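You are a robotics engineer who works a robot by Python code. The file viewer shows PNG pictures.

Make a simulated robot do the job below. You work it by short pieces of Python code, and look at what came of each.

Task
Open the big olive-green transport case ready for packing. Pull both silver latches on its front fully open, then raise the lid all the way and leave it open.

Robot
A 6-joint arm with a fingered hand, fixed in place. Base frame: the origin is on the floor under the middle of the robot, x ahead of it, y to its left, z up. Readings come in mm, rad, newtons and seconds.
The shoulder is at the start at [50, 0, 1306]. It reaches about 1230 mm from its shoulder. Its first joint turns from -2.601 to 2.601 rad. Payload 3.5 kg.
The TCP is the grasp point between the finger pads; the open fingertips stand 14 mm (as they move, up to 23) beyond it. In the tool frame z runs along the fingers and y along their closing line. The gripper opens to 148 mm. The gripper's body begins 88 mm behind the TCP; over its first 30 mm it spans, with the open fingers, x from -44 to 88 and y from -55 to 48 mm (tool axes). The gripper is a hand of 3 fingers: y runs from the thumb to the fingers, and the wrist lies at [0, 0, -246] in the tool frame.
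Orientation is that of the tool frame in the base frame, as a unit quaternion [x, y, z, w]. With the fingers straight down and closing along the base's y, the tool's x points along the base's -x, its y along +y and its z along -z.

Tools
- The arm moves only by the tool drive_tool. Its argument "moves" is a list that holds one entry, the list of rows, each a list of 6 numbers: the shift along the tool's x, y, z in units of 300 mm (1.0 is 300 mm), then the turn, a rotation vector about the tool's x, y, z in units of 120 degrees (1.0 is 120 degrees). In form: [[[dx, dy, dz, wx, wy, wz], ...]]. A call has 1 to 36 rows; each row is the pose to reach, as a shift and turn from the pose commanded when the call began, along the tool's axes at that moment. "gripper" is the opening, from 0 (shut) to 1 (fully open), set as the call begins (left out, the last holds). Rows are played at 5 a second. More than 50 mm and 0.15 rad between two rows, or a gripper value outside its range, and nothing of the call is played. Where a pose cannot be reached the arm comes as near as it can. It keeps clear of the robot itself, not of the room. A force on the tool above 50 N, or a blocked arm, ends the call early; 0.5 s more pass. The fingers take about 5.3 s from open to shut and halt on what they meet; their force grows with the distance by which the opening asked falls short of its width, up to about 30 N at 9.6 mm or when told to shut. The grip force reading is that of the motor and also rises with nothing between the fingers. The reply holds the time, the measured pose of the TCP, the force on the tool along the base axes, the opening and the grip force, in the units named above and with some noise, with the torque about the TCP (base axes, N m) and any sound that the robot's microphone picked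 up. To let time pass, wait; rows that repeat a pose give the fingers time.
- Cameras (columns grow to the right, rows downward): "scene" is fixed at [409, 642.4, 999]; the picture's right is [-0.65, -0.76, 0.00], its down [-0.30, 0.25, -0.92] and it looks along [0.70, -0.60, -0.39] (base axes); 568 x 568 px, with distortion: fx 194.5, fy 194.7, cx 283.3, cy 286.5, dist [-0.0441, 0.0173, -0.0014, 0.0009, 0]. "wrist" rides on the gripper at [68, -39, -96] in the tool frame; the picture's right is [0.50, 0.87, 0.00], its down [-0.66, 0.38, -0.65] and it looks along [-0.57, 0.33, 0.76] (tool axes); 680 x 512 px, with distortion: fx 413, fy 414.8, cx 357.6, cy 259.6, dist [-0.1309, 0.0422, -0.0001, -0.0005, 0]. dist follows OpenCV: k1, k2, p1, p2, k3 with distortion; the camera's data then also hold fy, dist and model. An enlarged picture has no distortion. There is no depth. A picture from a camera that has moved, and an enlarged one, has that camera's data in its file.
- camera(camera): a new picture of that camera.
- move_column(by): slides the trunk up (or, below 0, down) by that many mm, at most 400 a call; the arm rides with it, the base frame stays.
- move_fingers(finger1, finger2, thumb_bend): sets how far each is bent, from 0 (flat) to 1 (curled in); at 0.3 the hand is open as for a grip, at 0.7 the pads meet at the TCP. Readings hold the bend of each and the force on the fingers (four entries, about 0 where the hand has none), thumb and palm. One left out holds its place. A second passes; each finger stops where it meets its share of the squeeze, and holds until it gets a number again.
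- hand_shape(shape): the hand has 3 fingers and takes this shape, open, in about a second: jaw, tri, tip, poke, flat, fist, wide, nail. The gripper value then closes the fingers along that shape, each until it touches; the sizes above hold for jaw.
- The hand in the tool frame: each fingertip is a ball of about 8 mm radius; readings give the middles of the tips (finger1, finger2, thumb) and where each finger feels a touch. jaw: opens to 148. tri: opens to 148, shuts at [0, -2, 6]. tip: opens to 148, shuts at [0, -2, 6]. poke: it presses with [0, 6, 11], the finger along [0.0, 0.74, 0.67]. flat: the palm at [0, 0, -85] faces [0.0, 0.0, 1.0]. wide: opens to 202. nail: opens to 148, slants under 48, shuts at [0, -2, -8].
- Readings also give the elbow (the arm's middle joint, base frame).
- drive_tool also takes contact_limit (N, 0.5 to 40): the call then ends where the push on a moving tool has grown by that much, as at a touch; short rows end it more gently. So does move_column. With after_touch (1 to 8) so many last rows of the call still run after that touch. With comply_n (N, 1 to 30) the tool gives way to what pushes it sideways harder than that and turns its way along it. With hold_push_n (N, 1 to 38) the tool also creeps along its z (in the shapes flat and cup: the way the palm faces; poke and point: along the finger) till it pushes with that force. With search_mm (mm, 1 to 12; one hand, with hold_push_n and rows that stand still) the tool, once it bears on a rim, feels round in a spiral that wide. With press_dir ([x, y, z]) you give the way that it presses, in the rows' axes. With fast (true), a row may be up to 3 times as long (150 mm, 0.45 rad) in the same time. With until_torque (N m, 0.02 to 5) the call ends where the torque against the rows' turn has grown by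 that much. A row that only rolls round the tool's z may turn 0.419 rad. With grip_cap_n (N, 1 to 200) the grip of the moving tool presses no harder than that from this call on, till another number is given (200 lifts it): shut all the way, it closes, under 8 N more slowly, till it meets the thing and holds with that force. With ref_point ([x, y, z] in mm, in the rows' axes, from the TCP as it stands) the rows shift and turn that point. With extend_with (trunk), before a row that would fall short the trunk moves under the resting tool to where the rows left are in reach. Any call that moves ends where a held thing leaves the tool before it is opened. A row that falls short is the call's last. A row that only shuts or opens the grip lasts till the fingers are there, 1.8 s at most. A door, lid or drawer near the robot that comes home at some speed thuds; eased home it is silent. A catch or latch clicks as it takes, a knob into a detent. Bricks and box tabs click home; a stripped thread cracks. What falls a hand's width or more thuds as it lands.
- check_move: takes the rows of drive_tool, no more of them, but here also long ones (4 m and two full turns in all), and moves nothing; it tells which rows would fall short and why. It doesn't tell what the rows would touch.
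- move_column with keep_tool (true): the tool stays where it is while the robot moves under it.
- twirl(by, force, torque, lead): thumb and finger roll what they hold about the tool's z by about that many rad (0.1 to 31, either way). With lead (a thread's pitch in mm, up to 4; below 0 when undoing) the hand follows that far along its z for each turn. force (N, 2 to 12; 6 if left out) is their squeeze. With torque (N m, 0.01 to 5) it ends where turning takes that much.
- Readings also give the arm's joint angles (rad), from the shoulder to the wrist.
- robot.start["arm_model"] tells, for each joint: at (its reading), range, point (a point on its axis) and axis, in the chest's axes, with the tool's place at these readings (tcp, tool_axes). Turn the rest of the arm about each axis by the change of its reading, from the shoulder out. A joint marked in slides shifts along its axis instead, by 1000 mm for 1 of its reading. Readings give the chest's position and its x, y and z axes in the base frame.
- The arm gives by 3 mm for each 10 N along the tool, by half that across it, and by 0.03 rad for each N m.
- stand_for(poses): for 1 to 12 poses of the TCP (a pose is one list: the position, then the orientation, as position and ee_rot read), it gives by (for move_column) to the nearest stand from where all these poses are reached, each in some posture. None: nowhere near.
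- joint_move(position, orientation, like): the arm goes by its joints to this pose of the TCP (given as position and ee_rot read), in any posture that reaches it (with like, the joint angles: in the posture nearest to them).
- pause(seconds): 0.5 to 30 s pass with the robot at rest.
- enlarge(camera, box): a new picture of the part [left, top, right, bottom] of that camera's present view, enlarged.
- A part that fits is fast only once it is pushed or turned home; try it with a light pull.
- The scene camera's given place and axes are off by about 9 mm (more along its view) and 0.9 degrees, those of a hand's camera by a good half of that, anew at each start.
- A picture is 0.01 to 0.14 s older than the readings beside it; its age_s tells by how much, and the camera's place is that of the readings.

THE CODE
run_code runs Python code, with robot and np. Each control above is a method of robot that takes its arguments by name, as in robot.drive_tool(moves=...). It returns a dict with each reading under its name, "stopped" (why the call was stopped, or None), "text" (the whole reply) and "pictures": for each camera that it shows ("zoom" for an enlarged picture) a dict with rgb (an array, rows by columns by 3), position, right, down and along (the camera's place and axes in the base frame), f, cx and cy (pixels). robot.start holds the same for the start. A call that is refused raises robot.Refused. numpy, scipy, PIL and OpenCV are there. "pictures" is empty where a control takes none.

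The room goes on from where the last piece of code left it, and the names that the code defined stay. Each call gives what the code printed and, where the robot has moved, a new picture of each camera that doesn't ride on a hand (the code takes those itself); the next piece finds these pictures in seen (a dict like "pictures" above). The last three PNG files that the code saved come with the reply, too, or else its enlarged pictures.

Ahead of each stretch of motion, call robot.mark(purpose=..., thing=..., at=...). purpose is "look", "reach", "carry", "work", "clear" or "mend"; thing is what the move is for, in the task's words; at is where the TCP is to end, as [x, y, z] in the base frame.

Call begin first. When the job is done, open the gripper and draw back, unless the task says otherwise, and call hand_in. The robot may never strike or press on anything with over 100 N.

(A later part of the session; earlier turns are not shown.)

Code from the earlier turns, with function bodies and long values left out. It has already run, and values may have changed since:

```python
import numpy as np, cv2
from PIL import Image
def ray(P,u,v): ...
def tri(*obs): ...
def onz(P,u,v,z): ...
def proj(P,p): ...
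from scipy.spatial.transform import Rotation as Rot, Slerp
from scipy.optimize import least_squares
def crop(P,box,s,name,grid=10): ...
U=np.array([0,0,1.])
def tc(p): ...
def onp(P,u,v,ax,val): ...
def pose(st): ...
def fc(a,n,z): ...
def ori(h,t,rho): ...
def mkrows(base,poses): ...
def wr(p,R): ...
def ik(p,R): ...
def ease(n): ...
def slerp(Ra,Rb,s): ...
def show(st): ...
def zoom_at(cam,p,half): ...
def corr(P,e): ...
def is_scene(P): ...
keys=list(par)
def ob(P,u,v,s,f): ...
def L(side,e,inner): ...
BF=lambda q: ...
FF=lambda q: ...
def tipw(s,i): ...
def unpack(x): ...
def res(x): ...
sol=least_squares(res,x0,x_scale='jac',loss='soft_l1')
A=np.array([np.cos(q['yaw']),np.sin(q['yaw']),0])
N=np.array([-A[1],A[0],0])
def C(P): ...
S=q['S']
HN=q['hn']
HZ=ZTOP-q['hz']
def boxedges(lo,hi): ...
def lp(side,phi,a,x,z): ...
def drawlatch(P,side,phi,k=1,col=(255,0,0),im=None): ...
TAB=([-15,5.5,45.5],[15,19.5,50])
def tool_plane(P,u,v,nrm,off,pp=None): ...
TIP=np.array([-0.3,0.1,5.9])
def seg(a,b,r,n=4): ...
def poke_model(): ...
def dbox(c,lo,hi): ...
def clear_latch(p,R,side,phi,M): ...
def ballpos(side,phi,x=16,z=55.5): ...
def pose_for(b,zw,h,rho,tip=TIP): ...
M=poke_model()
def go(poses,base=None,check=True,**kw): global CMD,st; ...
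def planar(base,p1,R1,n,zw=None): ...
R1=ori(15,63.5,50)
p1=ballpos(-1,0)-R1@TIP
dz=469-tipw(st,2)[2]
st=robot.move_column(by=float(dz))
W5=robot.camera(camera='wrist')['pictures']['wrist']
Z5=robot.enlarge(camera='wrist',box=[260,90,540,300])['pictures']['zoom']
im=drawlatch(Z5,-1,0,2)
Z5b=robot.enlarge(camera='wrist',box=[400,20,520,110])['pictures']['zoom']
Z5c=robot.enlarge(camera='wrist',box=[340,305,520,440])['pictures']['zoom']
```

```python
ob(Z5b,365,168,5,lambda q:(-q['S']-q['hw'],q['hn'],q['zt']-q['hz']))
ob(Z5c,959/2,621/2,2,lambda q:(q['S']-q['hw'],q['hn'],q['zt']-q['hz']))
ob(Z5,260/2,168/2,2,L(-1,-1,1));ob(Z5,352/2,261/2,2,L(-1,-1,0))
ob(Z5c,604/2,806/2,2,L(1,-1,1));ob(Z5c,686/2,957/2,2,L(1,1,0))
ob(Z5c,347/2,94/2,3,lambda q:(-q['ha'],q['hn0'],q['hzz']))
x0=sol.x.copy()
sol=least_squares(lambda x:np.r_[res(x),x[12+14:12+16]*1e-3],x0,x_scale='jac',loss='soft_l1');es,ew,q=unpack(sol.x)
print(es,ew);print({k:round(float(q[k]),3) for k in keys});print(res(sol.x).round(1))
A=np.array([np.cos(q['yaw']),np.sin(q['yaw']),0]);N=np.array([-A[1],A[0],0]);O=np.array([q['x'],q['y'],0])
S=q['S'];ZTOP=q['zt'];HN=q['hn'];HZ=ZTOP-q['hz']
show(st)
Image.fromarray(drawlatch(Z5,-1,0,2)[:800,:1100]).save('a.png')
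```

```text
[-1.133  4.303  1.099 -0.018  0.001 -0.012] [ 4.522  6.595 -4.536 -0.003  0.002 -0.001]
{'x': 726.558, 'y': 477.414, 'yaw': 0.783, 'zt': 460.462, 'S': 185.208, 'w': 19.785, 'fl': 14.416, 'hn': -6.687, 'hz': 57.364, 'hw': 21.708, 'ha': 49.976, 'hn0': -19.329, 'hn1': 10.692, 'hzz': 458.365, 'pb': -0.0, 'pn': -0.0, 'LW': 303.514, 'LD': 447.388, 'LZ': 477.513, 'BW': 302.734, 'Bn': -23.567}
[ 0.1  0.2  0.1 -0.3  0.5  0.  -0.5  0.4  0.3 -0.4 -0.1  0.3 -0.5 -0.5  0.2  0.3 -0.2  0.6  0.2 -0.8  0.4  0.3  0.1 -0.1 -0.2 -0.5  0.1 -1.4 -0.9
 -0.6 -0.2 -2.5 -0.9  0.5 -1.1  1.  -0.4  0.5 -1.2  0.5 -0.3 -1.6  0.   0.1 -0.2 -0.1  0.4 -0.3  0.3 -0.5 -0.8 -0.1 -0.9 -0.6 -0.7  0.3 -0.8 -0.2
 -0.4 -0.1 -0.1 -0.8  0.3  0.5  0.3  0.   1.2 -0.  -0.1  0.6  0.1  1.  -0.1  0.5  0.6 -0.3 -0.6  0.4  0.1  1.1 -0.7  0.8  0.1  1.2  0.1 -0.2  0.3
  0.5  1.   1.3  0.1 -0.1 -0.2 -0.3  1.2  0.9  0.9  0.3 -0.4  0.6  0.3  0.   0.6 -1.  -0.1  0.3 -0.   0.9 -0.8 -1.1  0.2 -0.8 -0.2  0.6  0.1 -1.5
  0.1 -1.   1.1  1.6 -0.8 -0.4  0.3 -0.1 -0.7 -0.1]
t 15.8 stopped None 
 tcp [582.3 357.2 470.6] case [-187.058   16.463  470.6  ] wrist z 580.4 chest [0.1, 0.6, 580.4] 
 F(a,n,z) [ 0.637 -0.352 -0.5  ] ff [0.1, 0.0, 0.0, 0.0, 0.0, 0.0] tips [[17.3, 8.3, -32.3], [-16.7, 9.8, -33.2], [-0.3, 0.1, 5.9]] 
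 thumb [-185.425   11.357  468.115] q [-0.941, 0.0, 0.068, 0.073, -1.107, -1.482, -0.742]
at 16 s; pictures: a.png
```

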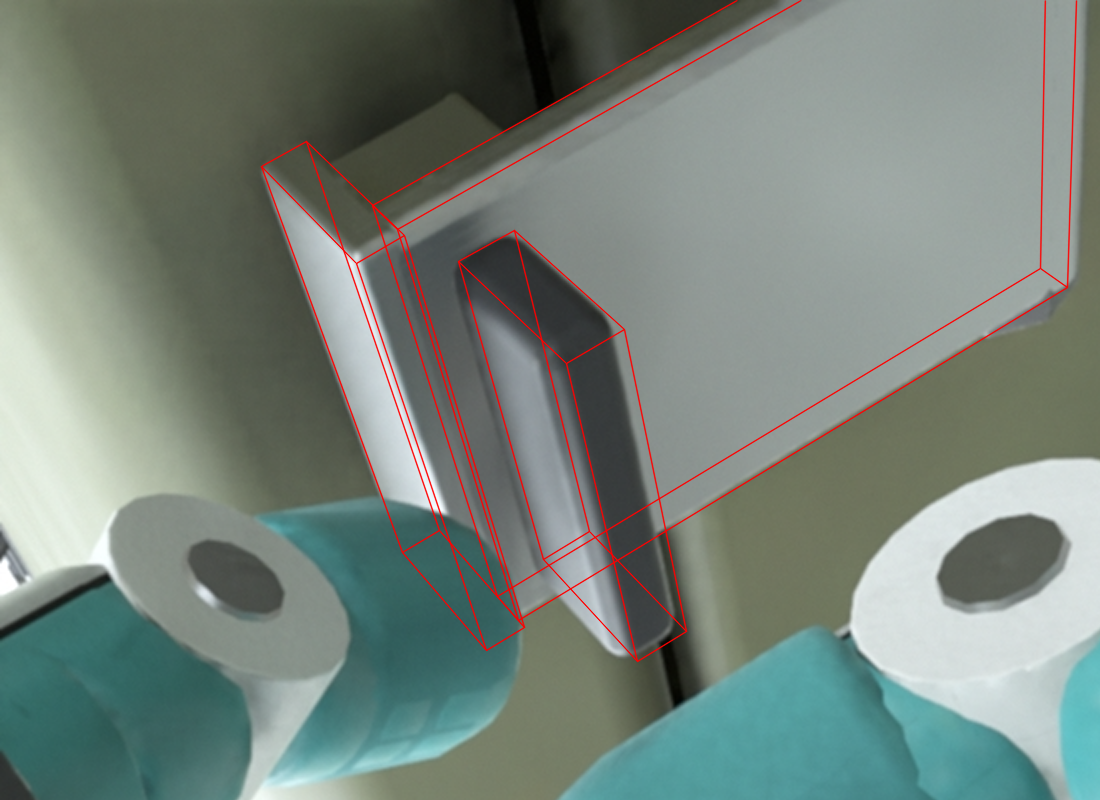

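```python
hf=lambda f:15+0.05*f;rf=lambda f:50+0.7*f
base=pose(st);zw=wr(*base)[2]
def lpose(side,phi,x=15,z=54.5): return pose_for(ballpos(side,phi,x,z),zw,hf(phi),rf(phi))[:2]
robot.mark(purpose='work',thing='near silver latch',at=[float(v) for v in lpose(-1,90)[0]])
poses=[lpose(-1,0,16,62),lpose(-1,0,15,58),lpose(-1,1,15,55)]+[lpose(-1,f) for f in (4,9,15,22)]
go(poses,base)
W6=robot.camera(camera='wrist')['pictures']['wrist']
Z6=robot.enlarge(camera='wrist',box=[240,30,560,270])['pictures']['zoom']
Image.fromarray(drawlatch(Z6,-1,22,2)).save('a.png');print(st['text'])
```

```text
rows 7 max step 6.8 0.084
t 17.6 stopped None 
 tcp [568.2 370.7 453.7] case [-187.538   35.978  453.7  ] wrist z 581.5 chest [-0.3, 0.5, 580.2] 
 F(a,n,z) [-2.986  5.648  8.2  ] ff [0.1, 0.0, 0.1, 0.1, 11.4, 0.1] tips [[17.3, 8.3, -32.3], [-16.7, 9.8, -33.2], [0.8, 5.5, 1.8]] 
 thumb [-183.062   37.343  450.203] q [-0.955, 0.0, 0.066, 0.072, -1.021, -1.471, -0.489]
  touch [None, None, [2.3, 7.2, 10.6]]
  joints allow a turn about the tool's z of [3.491, -2.443]
 err [-0.698  3.464  2.782] [-0.001 -0.009  0.009]
time_s: 17.6
position: [568.2, 370.7, 453.7]
ee_rot: [0.031, 0.871, -0.218, 0.439]
wrist_force: [-6.1, 1.9, 8.2]
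moment: [0.06, -0.03, 0.03]
width: 0.0
grip_force: 0.1
shape: poke
bend: [0.78, 0.78, 0.94]
finger forces: [0.1, 0.0, 0.1, 0.1, 11.4, 0.1]
fingertips: [[17.3, 8.3, -32.3], [-16.7, 9.8, -33.2], [0.8, 5.5, 1.8]]
touch: [-, -, [2.3, 7.2, 10.6]]
joint angles: [-0.955, 0.0, 0.066, 0.072, -1.021, -1.471, -0.489]
elbow: [326.8, 387.6, 580.5]
joints allow a turn about the tool's z of: [3.491, -2.443]
trunk travel left (down, up): [-96.0, 874.0]
chest position: [-0.3, 0.5, 580.2]
chest axes: [[1.0, 0.0004, 0.0007], [-0.0004, 1.0, 0.0001], [-0.0007, -0.0001, 1.0]]
at 18 s; pictures: scene, a.png
```

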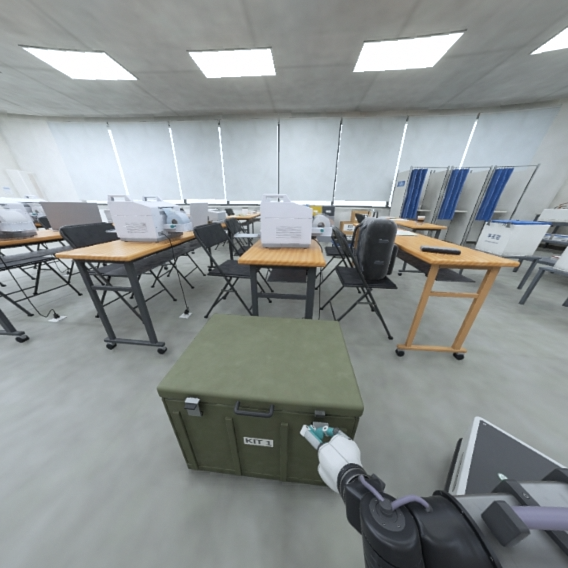

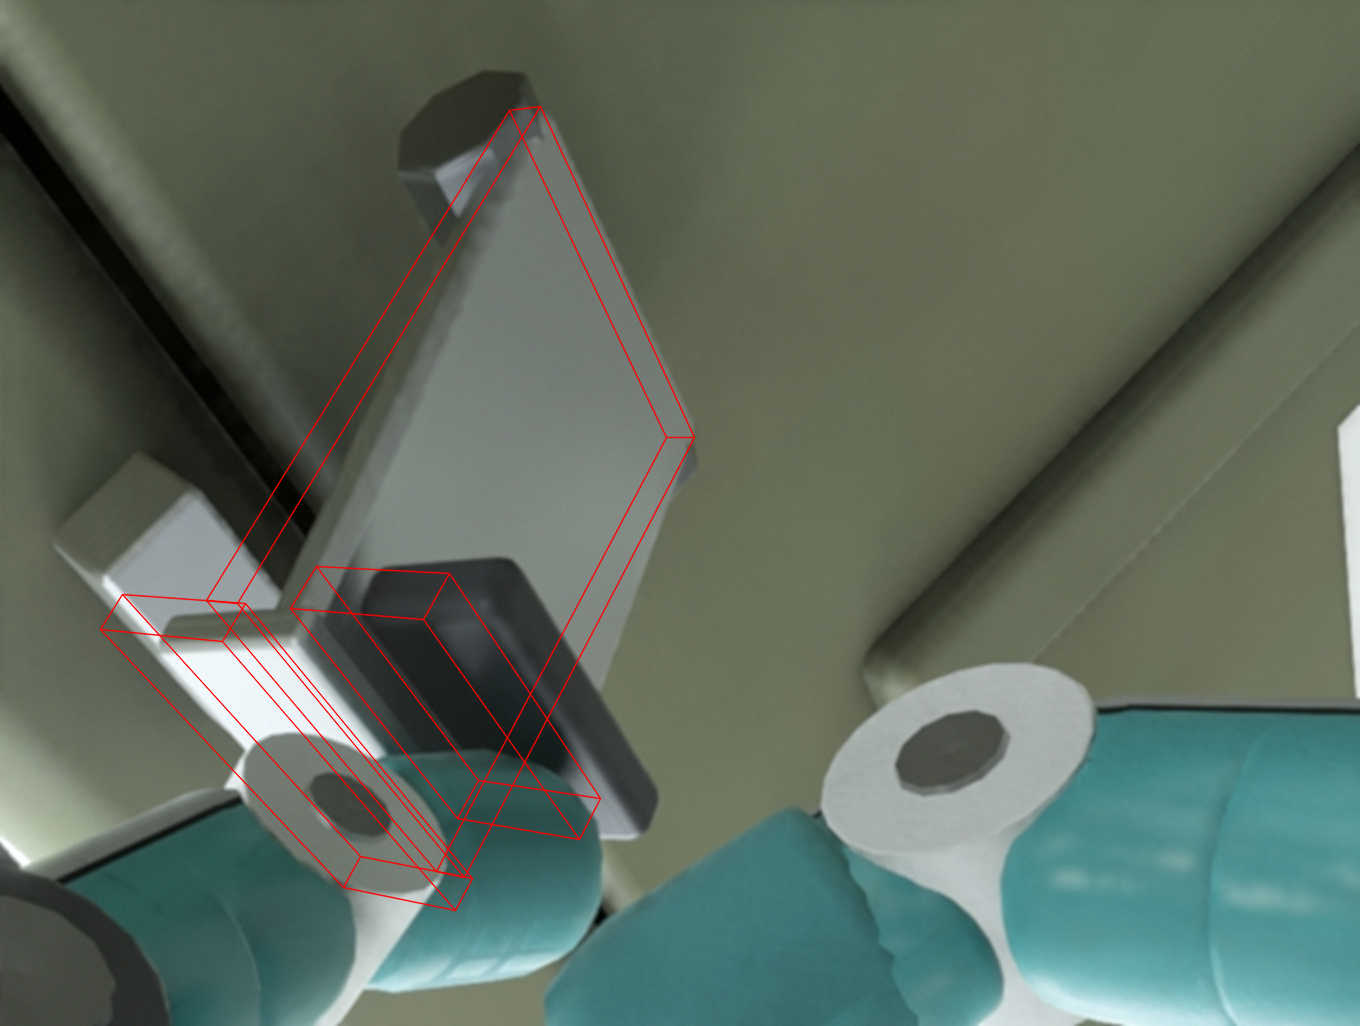

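```python
for u,v,a in [(160,641,-19.8),(298,643,-19.8),(467,122,-21.7),(362,612,-15),(515,557,-15),(660,795,15),(645,842,15)]:
    c=onp(C(Z6),u/2,v/2,0,-S+a);x,z=c[1]-HN,c[2]-HZ;print(c,np.hypot(x,z).round(1),np.degrees(np.arctan2(x,z)).round(1))
print(proj(C(Z6),tipw(st,2))*2)
Image.fromarray(drawlatch(Z6,-1,29,2)).save('a.png')
```

```text
[-205.    14.7  456.8] 57.8 21.7
[-205.    27.6  450.4] 58.4 35.9
[-206.9   -6.3  403.6] 0.6 37.6
[-200.2   24.1  444.3] 51.4 36.8
[-200.2   32.6  434.2] 50.1 51.6
[-170.2   33.3  434.6] 50.9 51.8
[-170.2   35.9  438.9] 55.6 49.9
[501.938 860.952]
at 18 s; pictures: a.png
```

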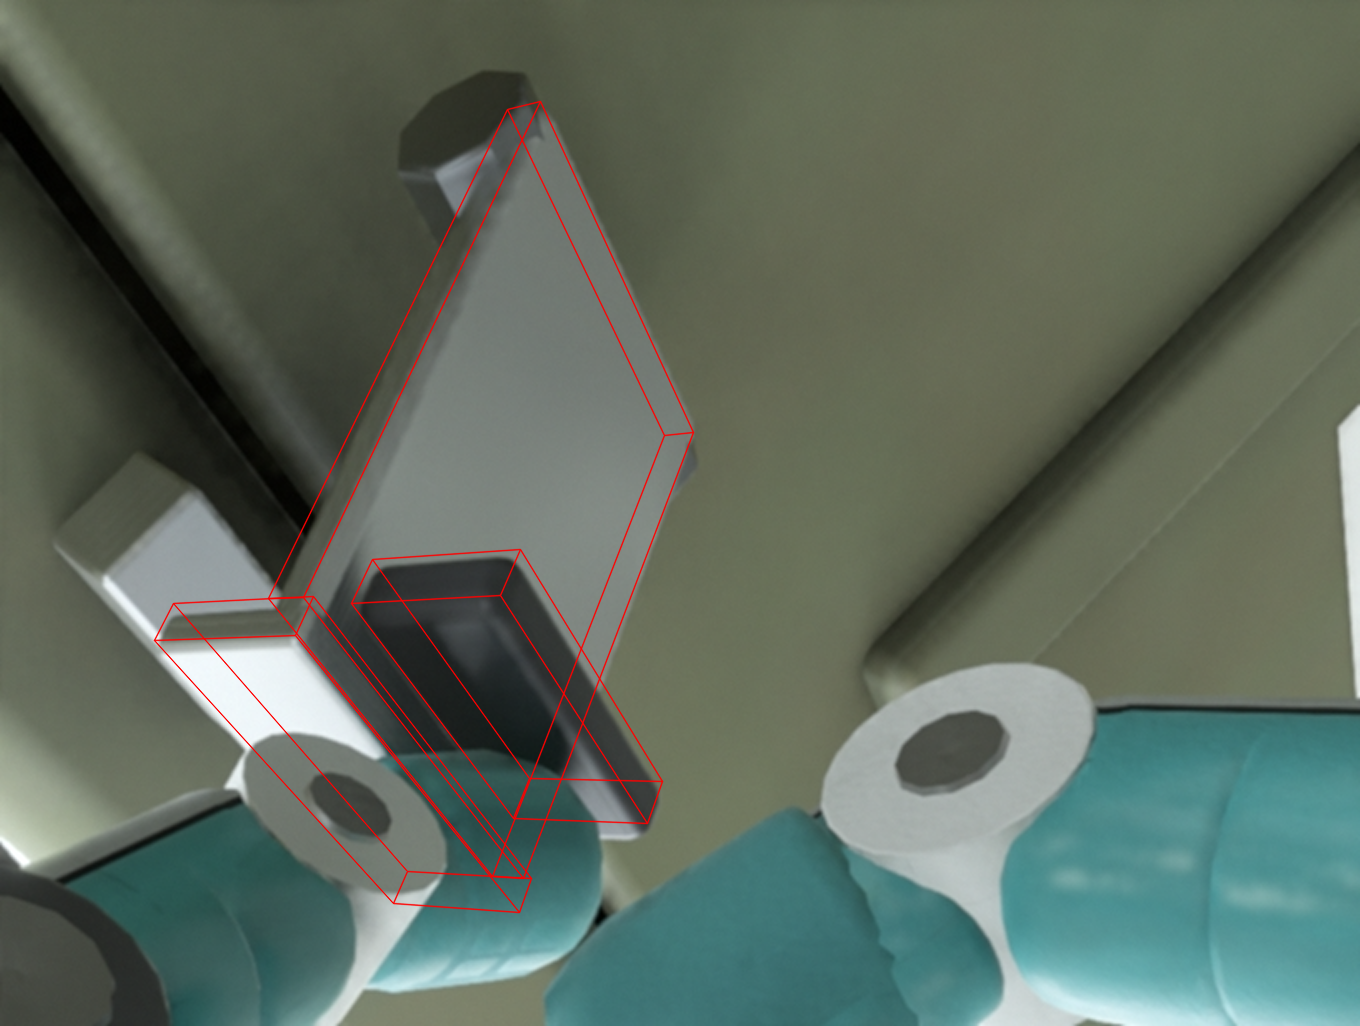

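```python
poses=[lpose(-1,f) for f in (27,34,41,48,55,62)]
go(poses,CMD)
def latchpic(side,phi,name='a.png',k=2):
    W=robot.camera(camera='wrist')['pictures']['wrist']
    u,v=proj(C(W),lp(side,phi,0,5,35));u=min(max(u,170),510);v=min(max(v,128),384)
    Z=robot.enlarge(camera='wrist',box=[int(u-170),int(v-128),int(u+170),int(v+128)])['pictures']['zoom']
    Image.fromarray(drawlatch(Z,side,phi,k)).save(name);return Z
def ballrel(side):
    c=tc(tipw(st,2));x,z=c[1]-HN,c[2]-HZ;F=np.array(st['wrist_force']);r=np.hypot(x,z)
    print('ball r',r.round(1),'ang',np.degrees(np.arctan2(x,z)).round(1),'Fr',((F@N*x+F[2]*z)/r).round(1),'Ft',((F@N*z-F[2]*x)/r).round(1));return np.degrees(np.arctan2(x,z))
ang=ballrel(-1);Z7=latchpic(-1,ang-14)
```

```text
rows 6 max step 6.8 0.089
t 19.3 stopped None 
 tcp [553.8 390.  420.2] case [-184.142   59.817  420.2  ] wrist z 580.7 chest [-0.1, 0.7, 580.4] 
 F(a,n,z) [ 1.95  10.471  4.2  ] ff [0.0, 0.0, 0.0, 0.1, 12.8, 0.0] tips [[17.3, 8.3, -32.3], [-16.7, 9.8, -33.2], [0.7, 2.5, 6.0]] 
 thumb [-180.376   56.668  415.883] q [-0.948, 0.0, 0.068, 0.072, -0.853, -1.447, -0.042]
  touch [None, None, [-4.6, 2.0, 10.3]]
  joints allow a turn about the tool's z of [2.967, -2.967]
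 err [2.59  6.943 1.123] [ 0.003 -0.006  0.009]
ball r 64.6 ang 78.6 Fr 11.1 Ft -2.0
at 19 s; pictures: scene, a.png
```

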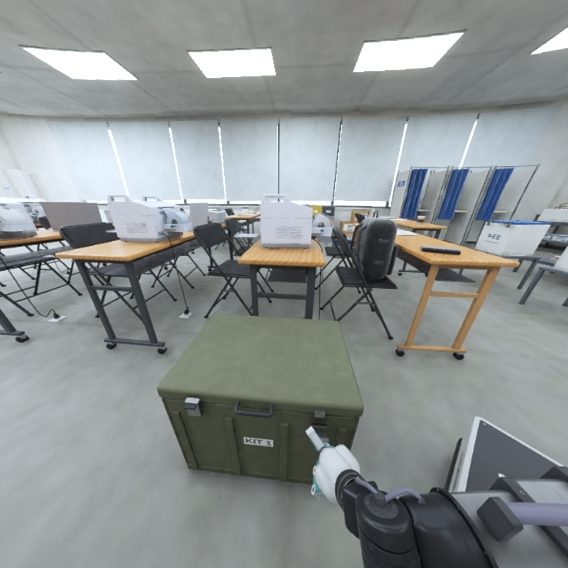

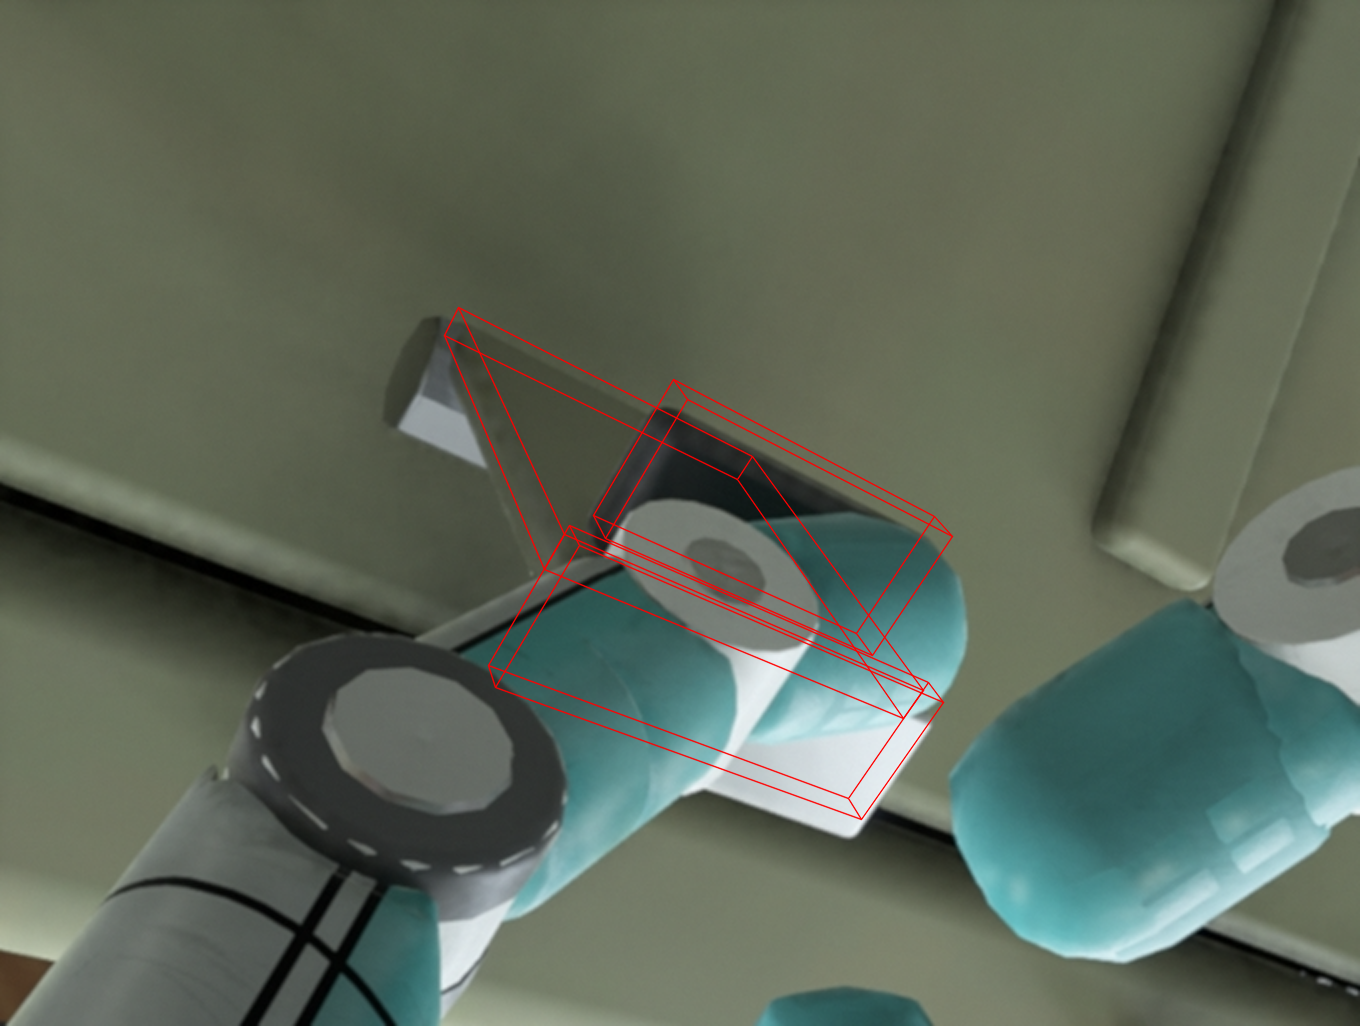

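```python
def lpose(side,phi,x=15,z=54.5):
    da=-5*np.clip((phi-55)/30,0,1)
    return pose_for(lp(side,phi,da,x,z),zw,hf(phi),rf(phi))[:2]
poses=[lpose(-1,f) for f in (67,73,79,85)]
go(poses,CMD)
ang=ballrel(-1);Z8=latchpic(-1,ang-16)
Z8s=robot.enlarge(camera='scene',box=[290,400,360,470])['pictures']['zoom'];Image.fromarray(drawlatch(Z8s,-1,ang-16,1)).save('b.png')
```

```text
rows 4 max step 5.9 0.078
t 20.5 stopped None 
 tcp [549.8 387.9 397.4] case [-188.459   61.149  397.4  ] wrist z 581.3 chest [0.0, 0.9, 580.3] 
 F(a,n,z) [ 6.383 17.908 -2.2  ] ff [0.0, 0.1, 0.0, 0.1, 19.4, 0.0] tips [[17.3, 8.3, -32.3], [-16.7, 9.8, -33.2], [0.3, -1.6, 6.8]] 
 thumb [-188.405   57.01   391.765] q [-0.913, 0.0, 0.066, 0.07, -0.714, -1.421, 0.18]
  touch [None, None, [-4.5, -0.1, 11.7]]
  joints allow a turn about the tool's z of [2.793, -3.142]
 err [3.118 8.296 0.311] [0.008 0.    0.014]
ball r 64.7 ang 100.1 Fr 18.0 Ft -1.0
at 20 s; pictures: scene, a.png, b.png
```

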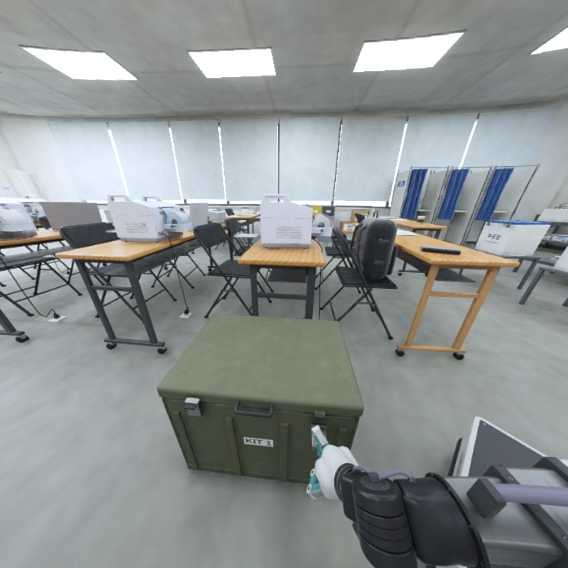

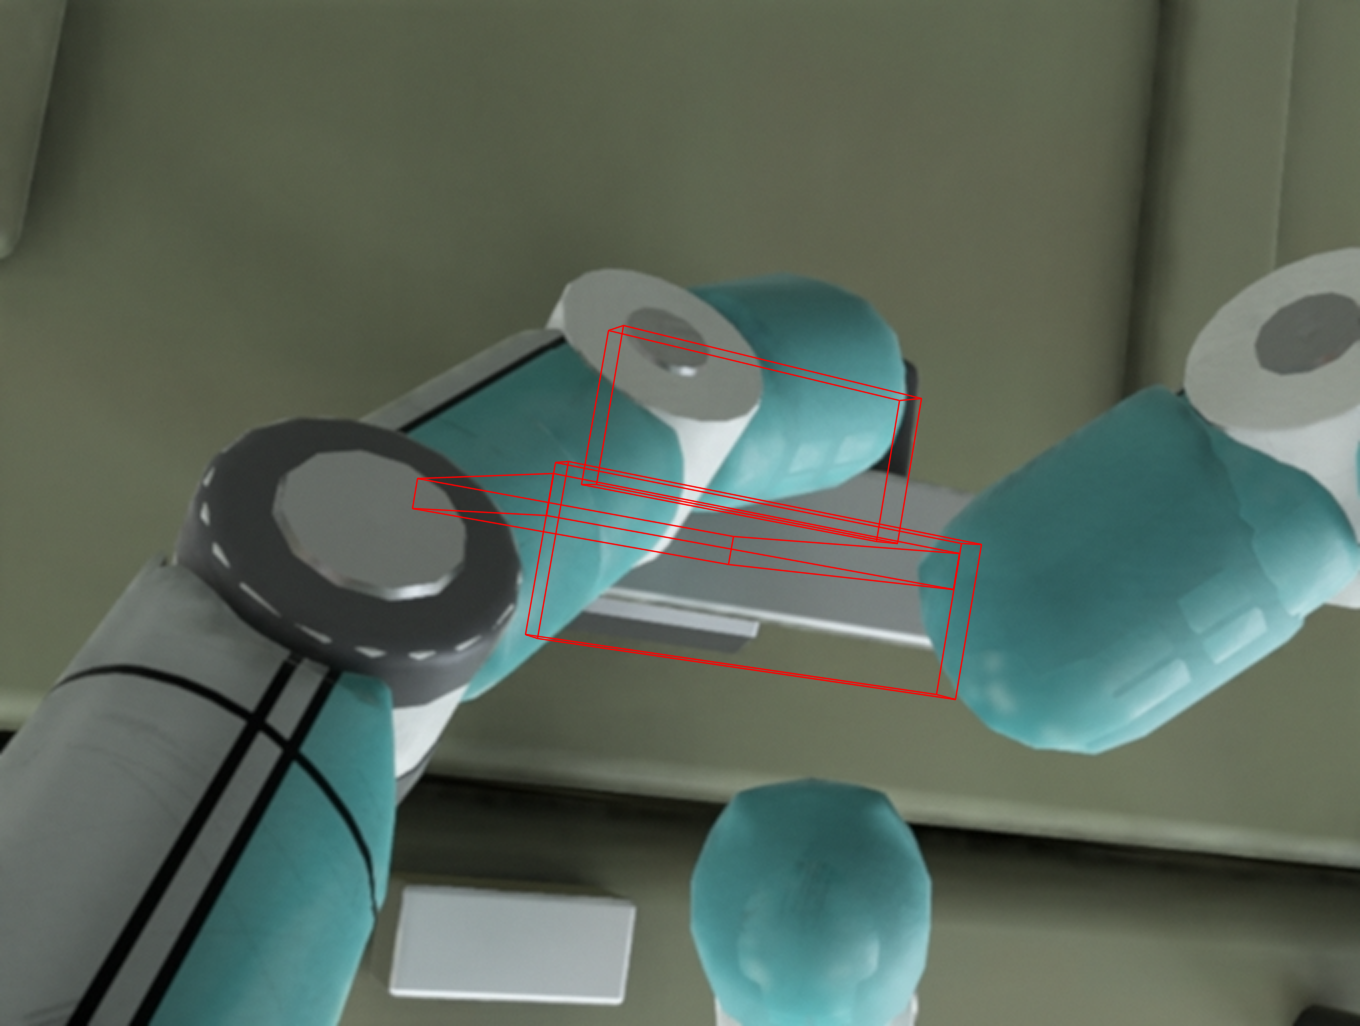

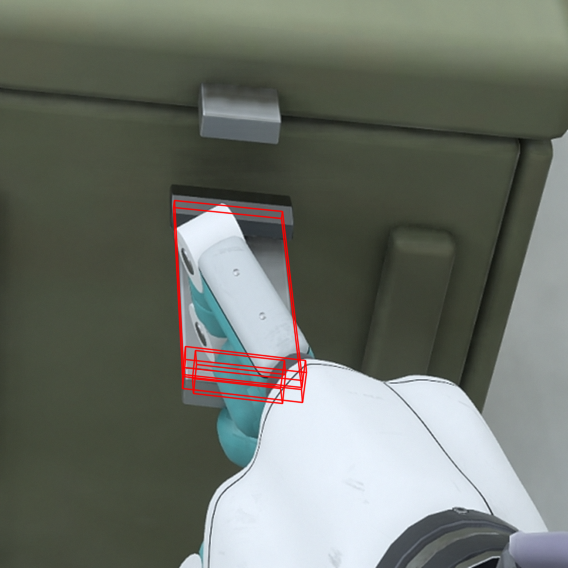

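```python
poses=[lpose(-1,90,15,55.5),lpose(-1,95,15,56.5),lpose(-1,100,15,57)]
go(poses,CMD)
ang=ballrel(-1);Z9=latchpic(-1,ang-13)
Z9s=robot.enlarge(camera='scene',box=[290,400,360,470])['pictures']['zoom'];Image.fromarray(drawlatch(Z9s,-1,ang-13,1)).save('b.png')
```

```text
rows 3 max step 4.9 0.066
t 21.5 stopped None 
 tcp [555.4 377.3 383.9] case [-191.962   49.683  383.9  ] wrist z 581.2 chest [0.2, 0.6, 580.4] 
 F(a,n,z) [ 0.143 -0.565 -1.1  ] ff [0.0, 0.1, 0.0, 0.0, 1.3, 0.0] tips [[17.3, 8.3, -32.3], [-16.7, 9.8, -33.2], [0.1, -12.8, 12.0]] 
 thumb [-201.581   44.039  370.355] q [-0.871, 0.0, 0.066, 0.07, -0.621, -1.408, 0.309]
  touch [None, None, [-4.6, -13.3, 3.2]]
  joints allow a turn about the tool's z of [2.618, -3.316]
 err [-0.525 -0.723  0.924] [ 0.004 -0.002  0.005]
ball r 60.4 ang 122.8 Fr 0.1 Ft 1.2
at 22 s; pictures: scene, a.png, b.png
```

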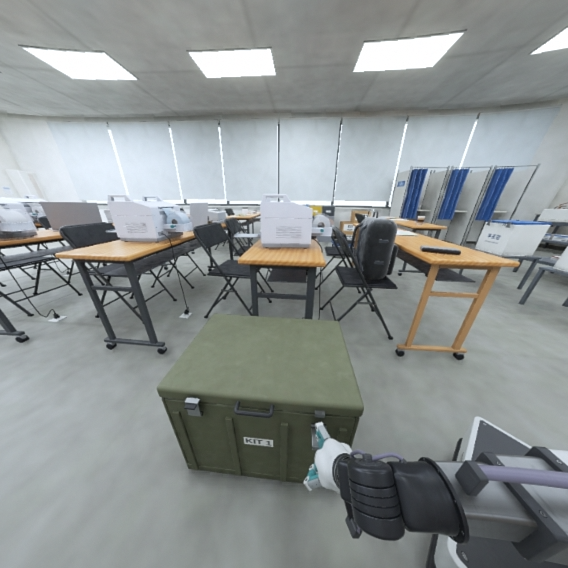

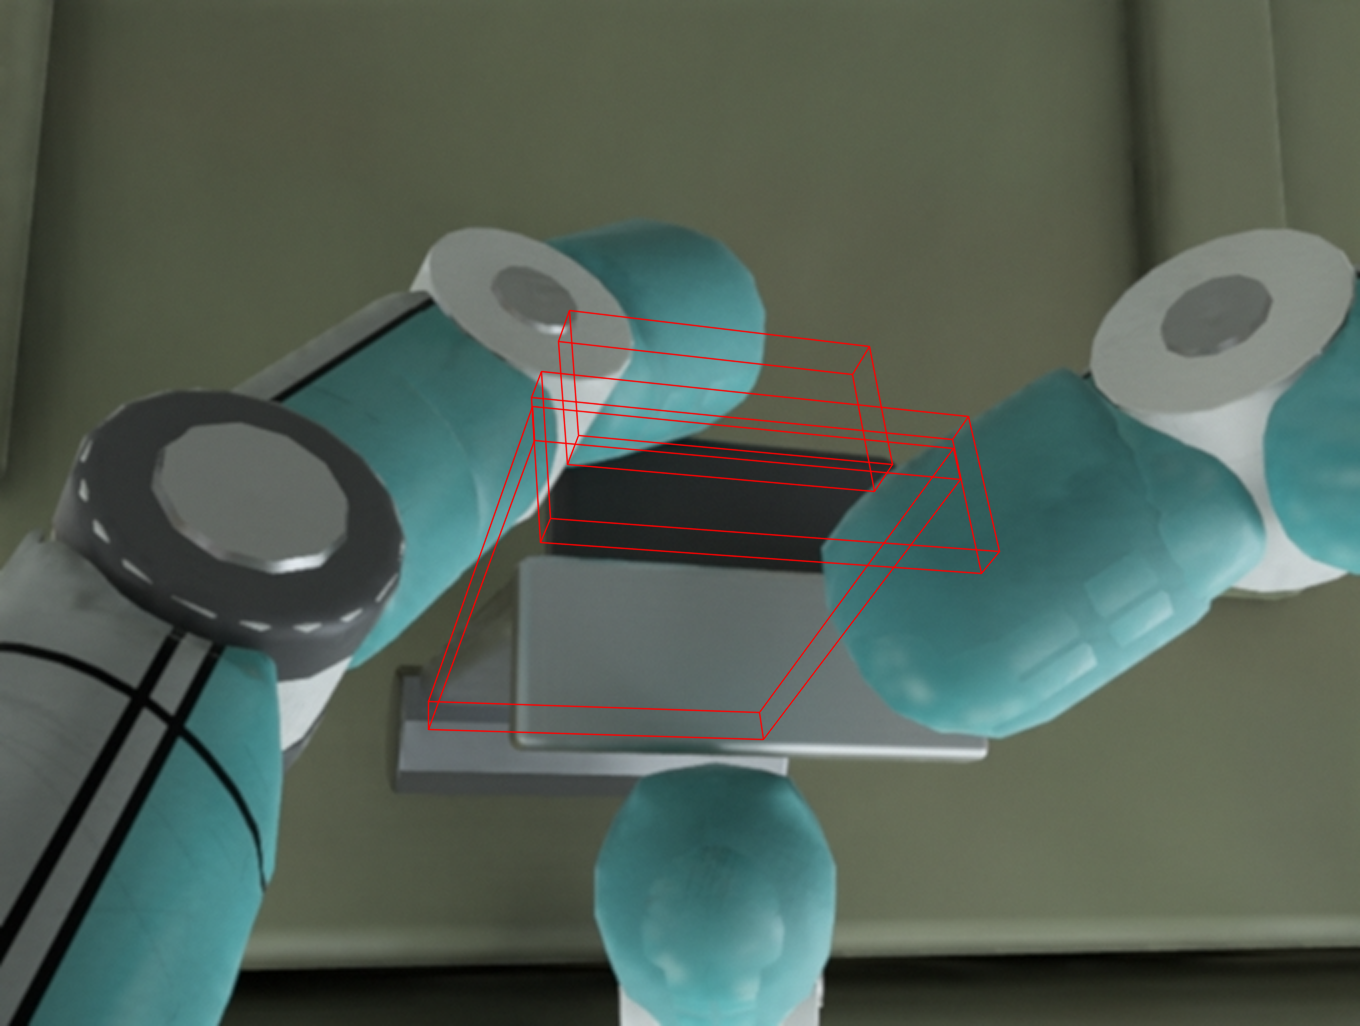

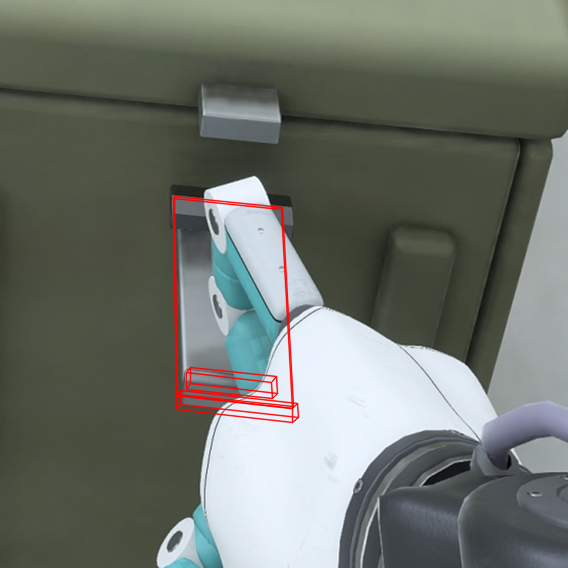

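```python
def fitphi(Z,side,pts,hp=None,k=2):
    Q=C(Z)
    def r(x):
        o=[]
        for l,uv in pts: o+=list(proj(Q,lp(side,x[0],*l)+x[1]*A+x[2]*N+x[3]*U)*k-uv)
        for l,uv in (hp or []): o+=list(proj(Q,lp(side,0,*l)+x[1]*A+x[2]*N+x[3]*U)*k-uv)
        return np.r_[np.array(o)/3,x[1:]/0.7]
    s=least_squares(r,[90,0,0,0]);return s.x,s.fun.round(1)
print(fitphi(Z9,-1,[((-19.8,6.6,57.4),(517,558)),((-19.8,-7.8,57.4),(511,745)),((19.8,-7.8,57.4),(991,756)),((15,19.5,50),(894,461))]))
print(fitphi(Z8,-1,[((15,19.5,50),(920,366))]))
for u,v in [(620,595),(925,640)]: 
    o,d=ray(C(Z8),u/2,v/2)
    from scipy.optimize import brentq
    t=brentq(lambda t:np.hypot(*(tc(o+t*d)[1:]-[HN,HZ]))-57.9,50,170);c=tc(o+t*d);print(c,np.degrees(np.arctan2(c[1]-HN,c[2]-HZ))+7.7)
print(st['text'])
```

```text
(array([91.482, -2.466,  0.389, -0.322]), array([ 1.1, -0.3,  1.6,  0.1, -0.5,  0.5, -1.5, -0. , -3.5,  0.6, -0.5]))
(array([87.88 , -0.021, -0.013,  0.004]), array([ 0., -0., -0., -0.,  0.]))
[-198.994   50.44   412.528] 88.3254082785997
[-169.993   50.505  412.124] 88.73099190923843
time_s: 21.5
position: [555.4, 377.3, 383.9]
ee_rot: [0.438, 0.842, 0.016, 0.314]
wrist_force: [0.5, -0.3, -1.1]
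moment: [-0.01, -0.03, 0.03]
width: 0.0
grip_force: 0.0
shape: poke
bend: [0.78, 0.78, 0.3]
finger forces: [0.0, 0.1, 0.0, 0.0, 1.3, 0.0]
fingertips: [[17.3, 8.3, -32.3], [-16.7, 9.8, -33.2], [0.1, -12.8, 12.0]]
touch: [-, -, [-4.6, -13.3, 3.2]]
joint angles: [-0.871, 0.0, 0.066, 0.07, -0.621, -1.408, 0.309]
elbow: [356.4, 367.7, 582.1]
joints allow a turn about the tool's z of: [2.618, -3.316]
trunk travel left (down, up): [-96.0, 874.0]
chest position: [0.2, 0.6, 580.4]
chest axes: [[1.0, -0.0022, 0.0], [0.0022, 1.0, -0.0001], [0.0, 0.0001, 1.0]]
at 22 s; pictures: none, as the robot has not moved
```

```python
from scipy.interpolate import PchipInterpolator
def path(keys_,n,zw,tip=TIP,w=None,easing=True):
    K=np.array(keys_,float)
    d=np.linalg.norm(np.diff(K[:,:3],axis=0),axis=1) if w is None else np.array(w,float)
    s=np.r_[0,np.cumsum(d)];f=PchipInterpolator(s/s[-1],K)
    t=np.arange(1,n+1)/n
    ss=0.6*ease(n)+0.4*t if easing else t
    return [pose_for(fc(*k[:3]),zw,k[3],k[4],tip)[:2] for k in f(ss)]
b0=tc(CMD[0]+CMD[1]@TIP);print(b0)
ks=[[*b0,hf(100),rf(100)],[b0[0]+3,78,b0[2]-1,20,118],[-120,100,400,19,105],[40,75,462,16,68],[150,32,478,15,53],[S,10,470,15,50]]
poses=path(ks,18,zw,w=[45,80,160,110,55])
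for p,R in poses:
    print(tc(p+R@TIP).round(),min(clear_latch(p,R,-1,91.5,M).values()),min(clear_latch(p,R,1,0,M).values()),ik(p,R)[1].round())
robot.mark(purpose='reach',thing='far silver latch',at=[float(v) for v in poses[-1][0]])
go(poses,CMD)
Z10=latchpic(1,0)
Z10s=robot.enlarge(camera='scene',box=[295,405,345,455])['pictures']['zoom'];Image.fromarray(drawlatch(Z10s,-1,91.6,2)).save('b.png')
```

```text
[-190.208   46.842  378.427]
[-190.   57.  378.] 4 45 578.0
[-189.   69.  377.] 7 57 581.0
[-187.   79.  377.] 13 68 584.0
[-174.   89.  381.] 24 80 598.0
[-148.   97.  390.] 43 93 624.0
[-118.  100.  401.] 53 82 654.0
[-88.  98. 413.] 70 76 683.0
[-56.  94. 427.] 76 76 715.0
[-21.  88. 442.] 67 67 749.0
[ 13.  81. 455.] 59 59 783.0
[ 46.  73. 463.] 52 52 815.0
[ 80.  63. 470.] 45 45 847.0
[111.  51. 475.] 50 50 877.0
[136.  39. 477.] 53 51 901.0
[155.  29. 478.] 44 35 919.0
[169.  21. 476.] 36 25 932.0
[179.  15. 473.] 29 19 941.0
[185.  10. 470.] 24 13 947.0
rows 18 max step 37.6 0.16
would fall short: row 14 (row 14: the arm can't take that pose from this posture; short by 10.0 mm and 0.017 rad; another posture of the arm reaches the last pose; with extend_with the robot looks for a place from which the rows are in reach)
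fingertips at the last pose, as now bent (base frame): [[812.0, 634.0, 471.0], [832.0, 647.0, 495.0], [851.0, 611.0, 474.0]]
Traceback (most recent call last):
  File "code26", line 15, in <module>
    go(poses,CMD)
    ~~^^^^^^^^^^^
  File "code17", line 7, in go
    if 'every row' not in c['text']: print(c['text']);raise Exception('short')
                                                      ^^^^^^^^^^^^^^^^^^^^^^^^
Exception: short
at 22 s; pictures: scene
```

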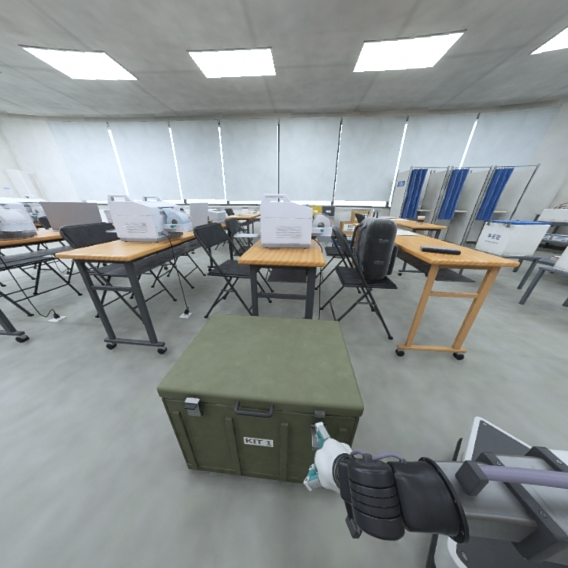

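```python
for n in (20,22,24,28):
    poses=path(ks,n,zw,w=[45,80,160,110,55])
    print(n,robot.check_move(moves=[mkrows(CMD,poses)])['text'].split('\n')[0])
print([ik(*p) for p in poses[-10:]])
arc=[lpose(1,0,16,62),lpose(1,1,15,56)]+[lpose(1,f) for f in range(8,100,10)]
print(robot.check_move(moves=[mkrows(CMD,path(ks,22,zw,w=[45,80,160,110,55])+arc)])['text'].split('\n')[0])
```

```text
rows 20 max step 33.9 0.144
20 every row is in reach
rows 22 max step 30.9 0.131
22 every row is in reach
rows 24 max step 28.3 0.12
24 every row is in reach
rows 28 max step 24.3 0.103
28 every row is in reach
[array([ -0.948, 853.816, 580.364,  -1.118,  -1.477,  -0.555]), array([ -0.937, 872.838, 580.364,  -1.132,  -1.469,  -0.604]), array([ -0.926, 889.751, 580.364,  -1.142,  -1.462,  -0.646]), array([ -0.917, 904.033, 580.364,  -1.147,  -1.454,  -0.679]), array([ -0.908, 915.444, 580.364,  -1.148,  -1.447,  -0.704]), array([ -0.901, 924.674, 580.364,  -1.144,  -1.44 ,  -0.724]), array([ -0.894, 932.279, 580.364,  -1.137,  -1.434,  -0.741]), array([ -0.888, 938.432, 580.364,  -1.128,  -1.429,  -0.755]), array([ -0.882, 943.298, 580.364,  -1.119,  -1.425,  -0.765]), array([ -0.878, 947.028, 580.364,  -1.111,  -1.421,  -0.772])]
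rows 34 max step 30.9 0.131
every row is in reach
at 22 s; pictures: scene
```

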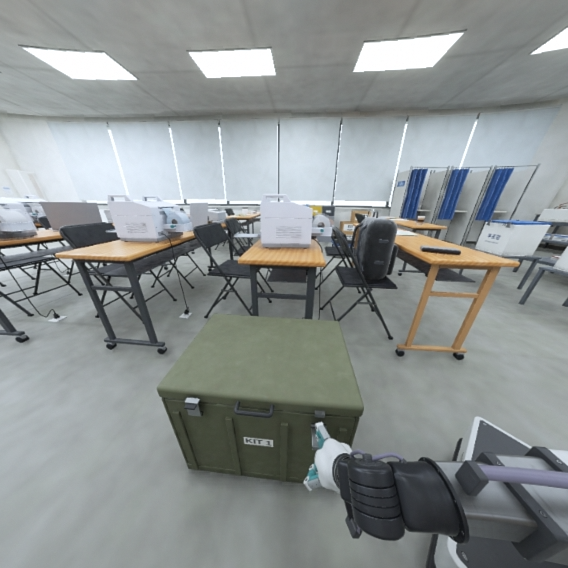

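```python
poses=path(ks,22,zw,w=[45,80,160,110,55])
go(poses,CMD)
Z10=latchpic(1,0);st10=st
Z10s=robot.enlarge(camera='scene',box=[295,405,345,455])['pictures']['zoom'];Image.fromarray(drawlatch(Z10s,-1,91.6,2)).save('b.png')
```

```text
rows 22 max step 30.9 0.131
t 26.9 stopped None 
 tcp [846.2 619.1 473.3] case [184.741  16.119 473.3  ] wrist z 580.2 chest [0.1, 0.6, 580.4] 
 F(a,n,z) [ 0.425 -0.14   0.7  ] ff [0.0, 0.0, 0.0, 0.0, 0.0, 0.0] tips [[17.3, 8.3, -32.3], [-16.7, 9.8, -33.2], [-0.5, -0.5, 5.8]] 
 thumb [186.112  10.762 471.414] q [-0.88, 0.0, 0.251, 0.257, -1.115, -1.422, -0.771]
  joints allow a turn about the tool's z of [3.665, -2.094]
 err [1.185 0.998 0.86 ] [-0.003 -0.003  0.   ]
at 27 s; pictures: scene, a.png, b.png
```

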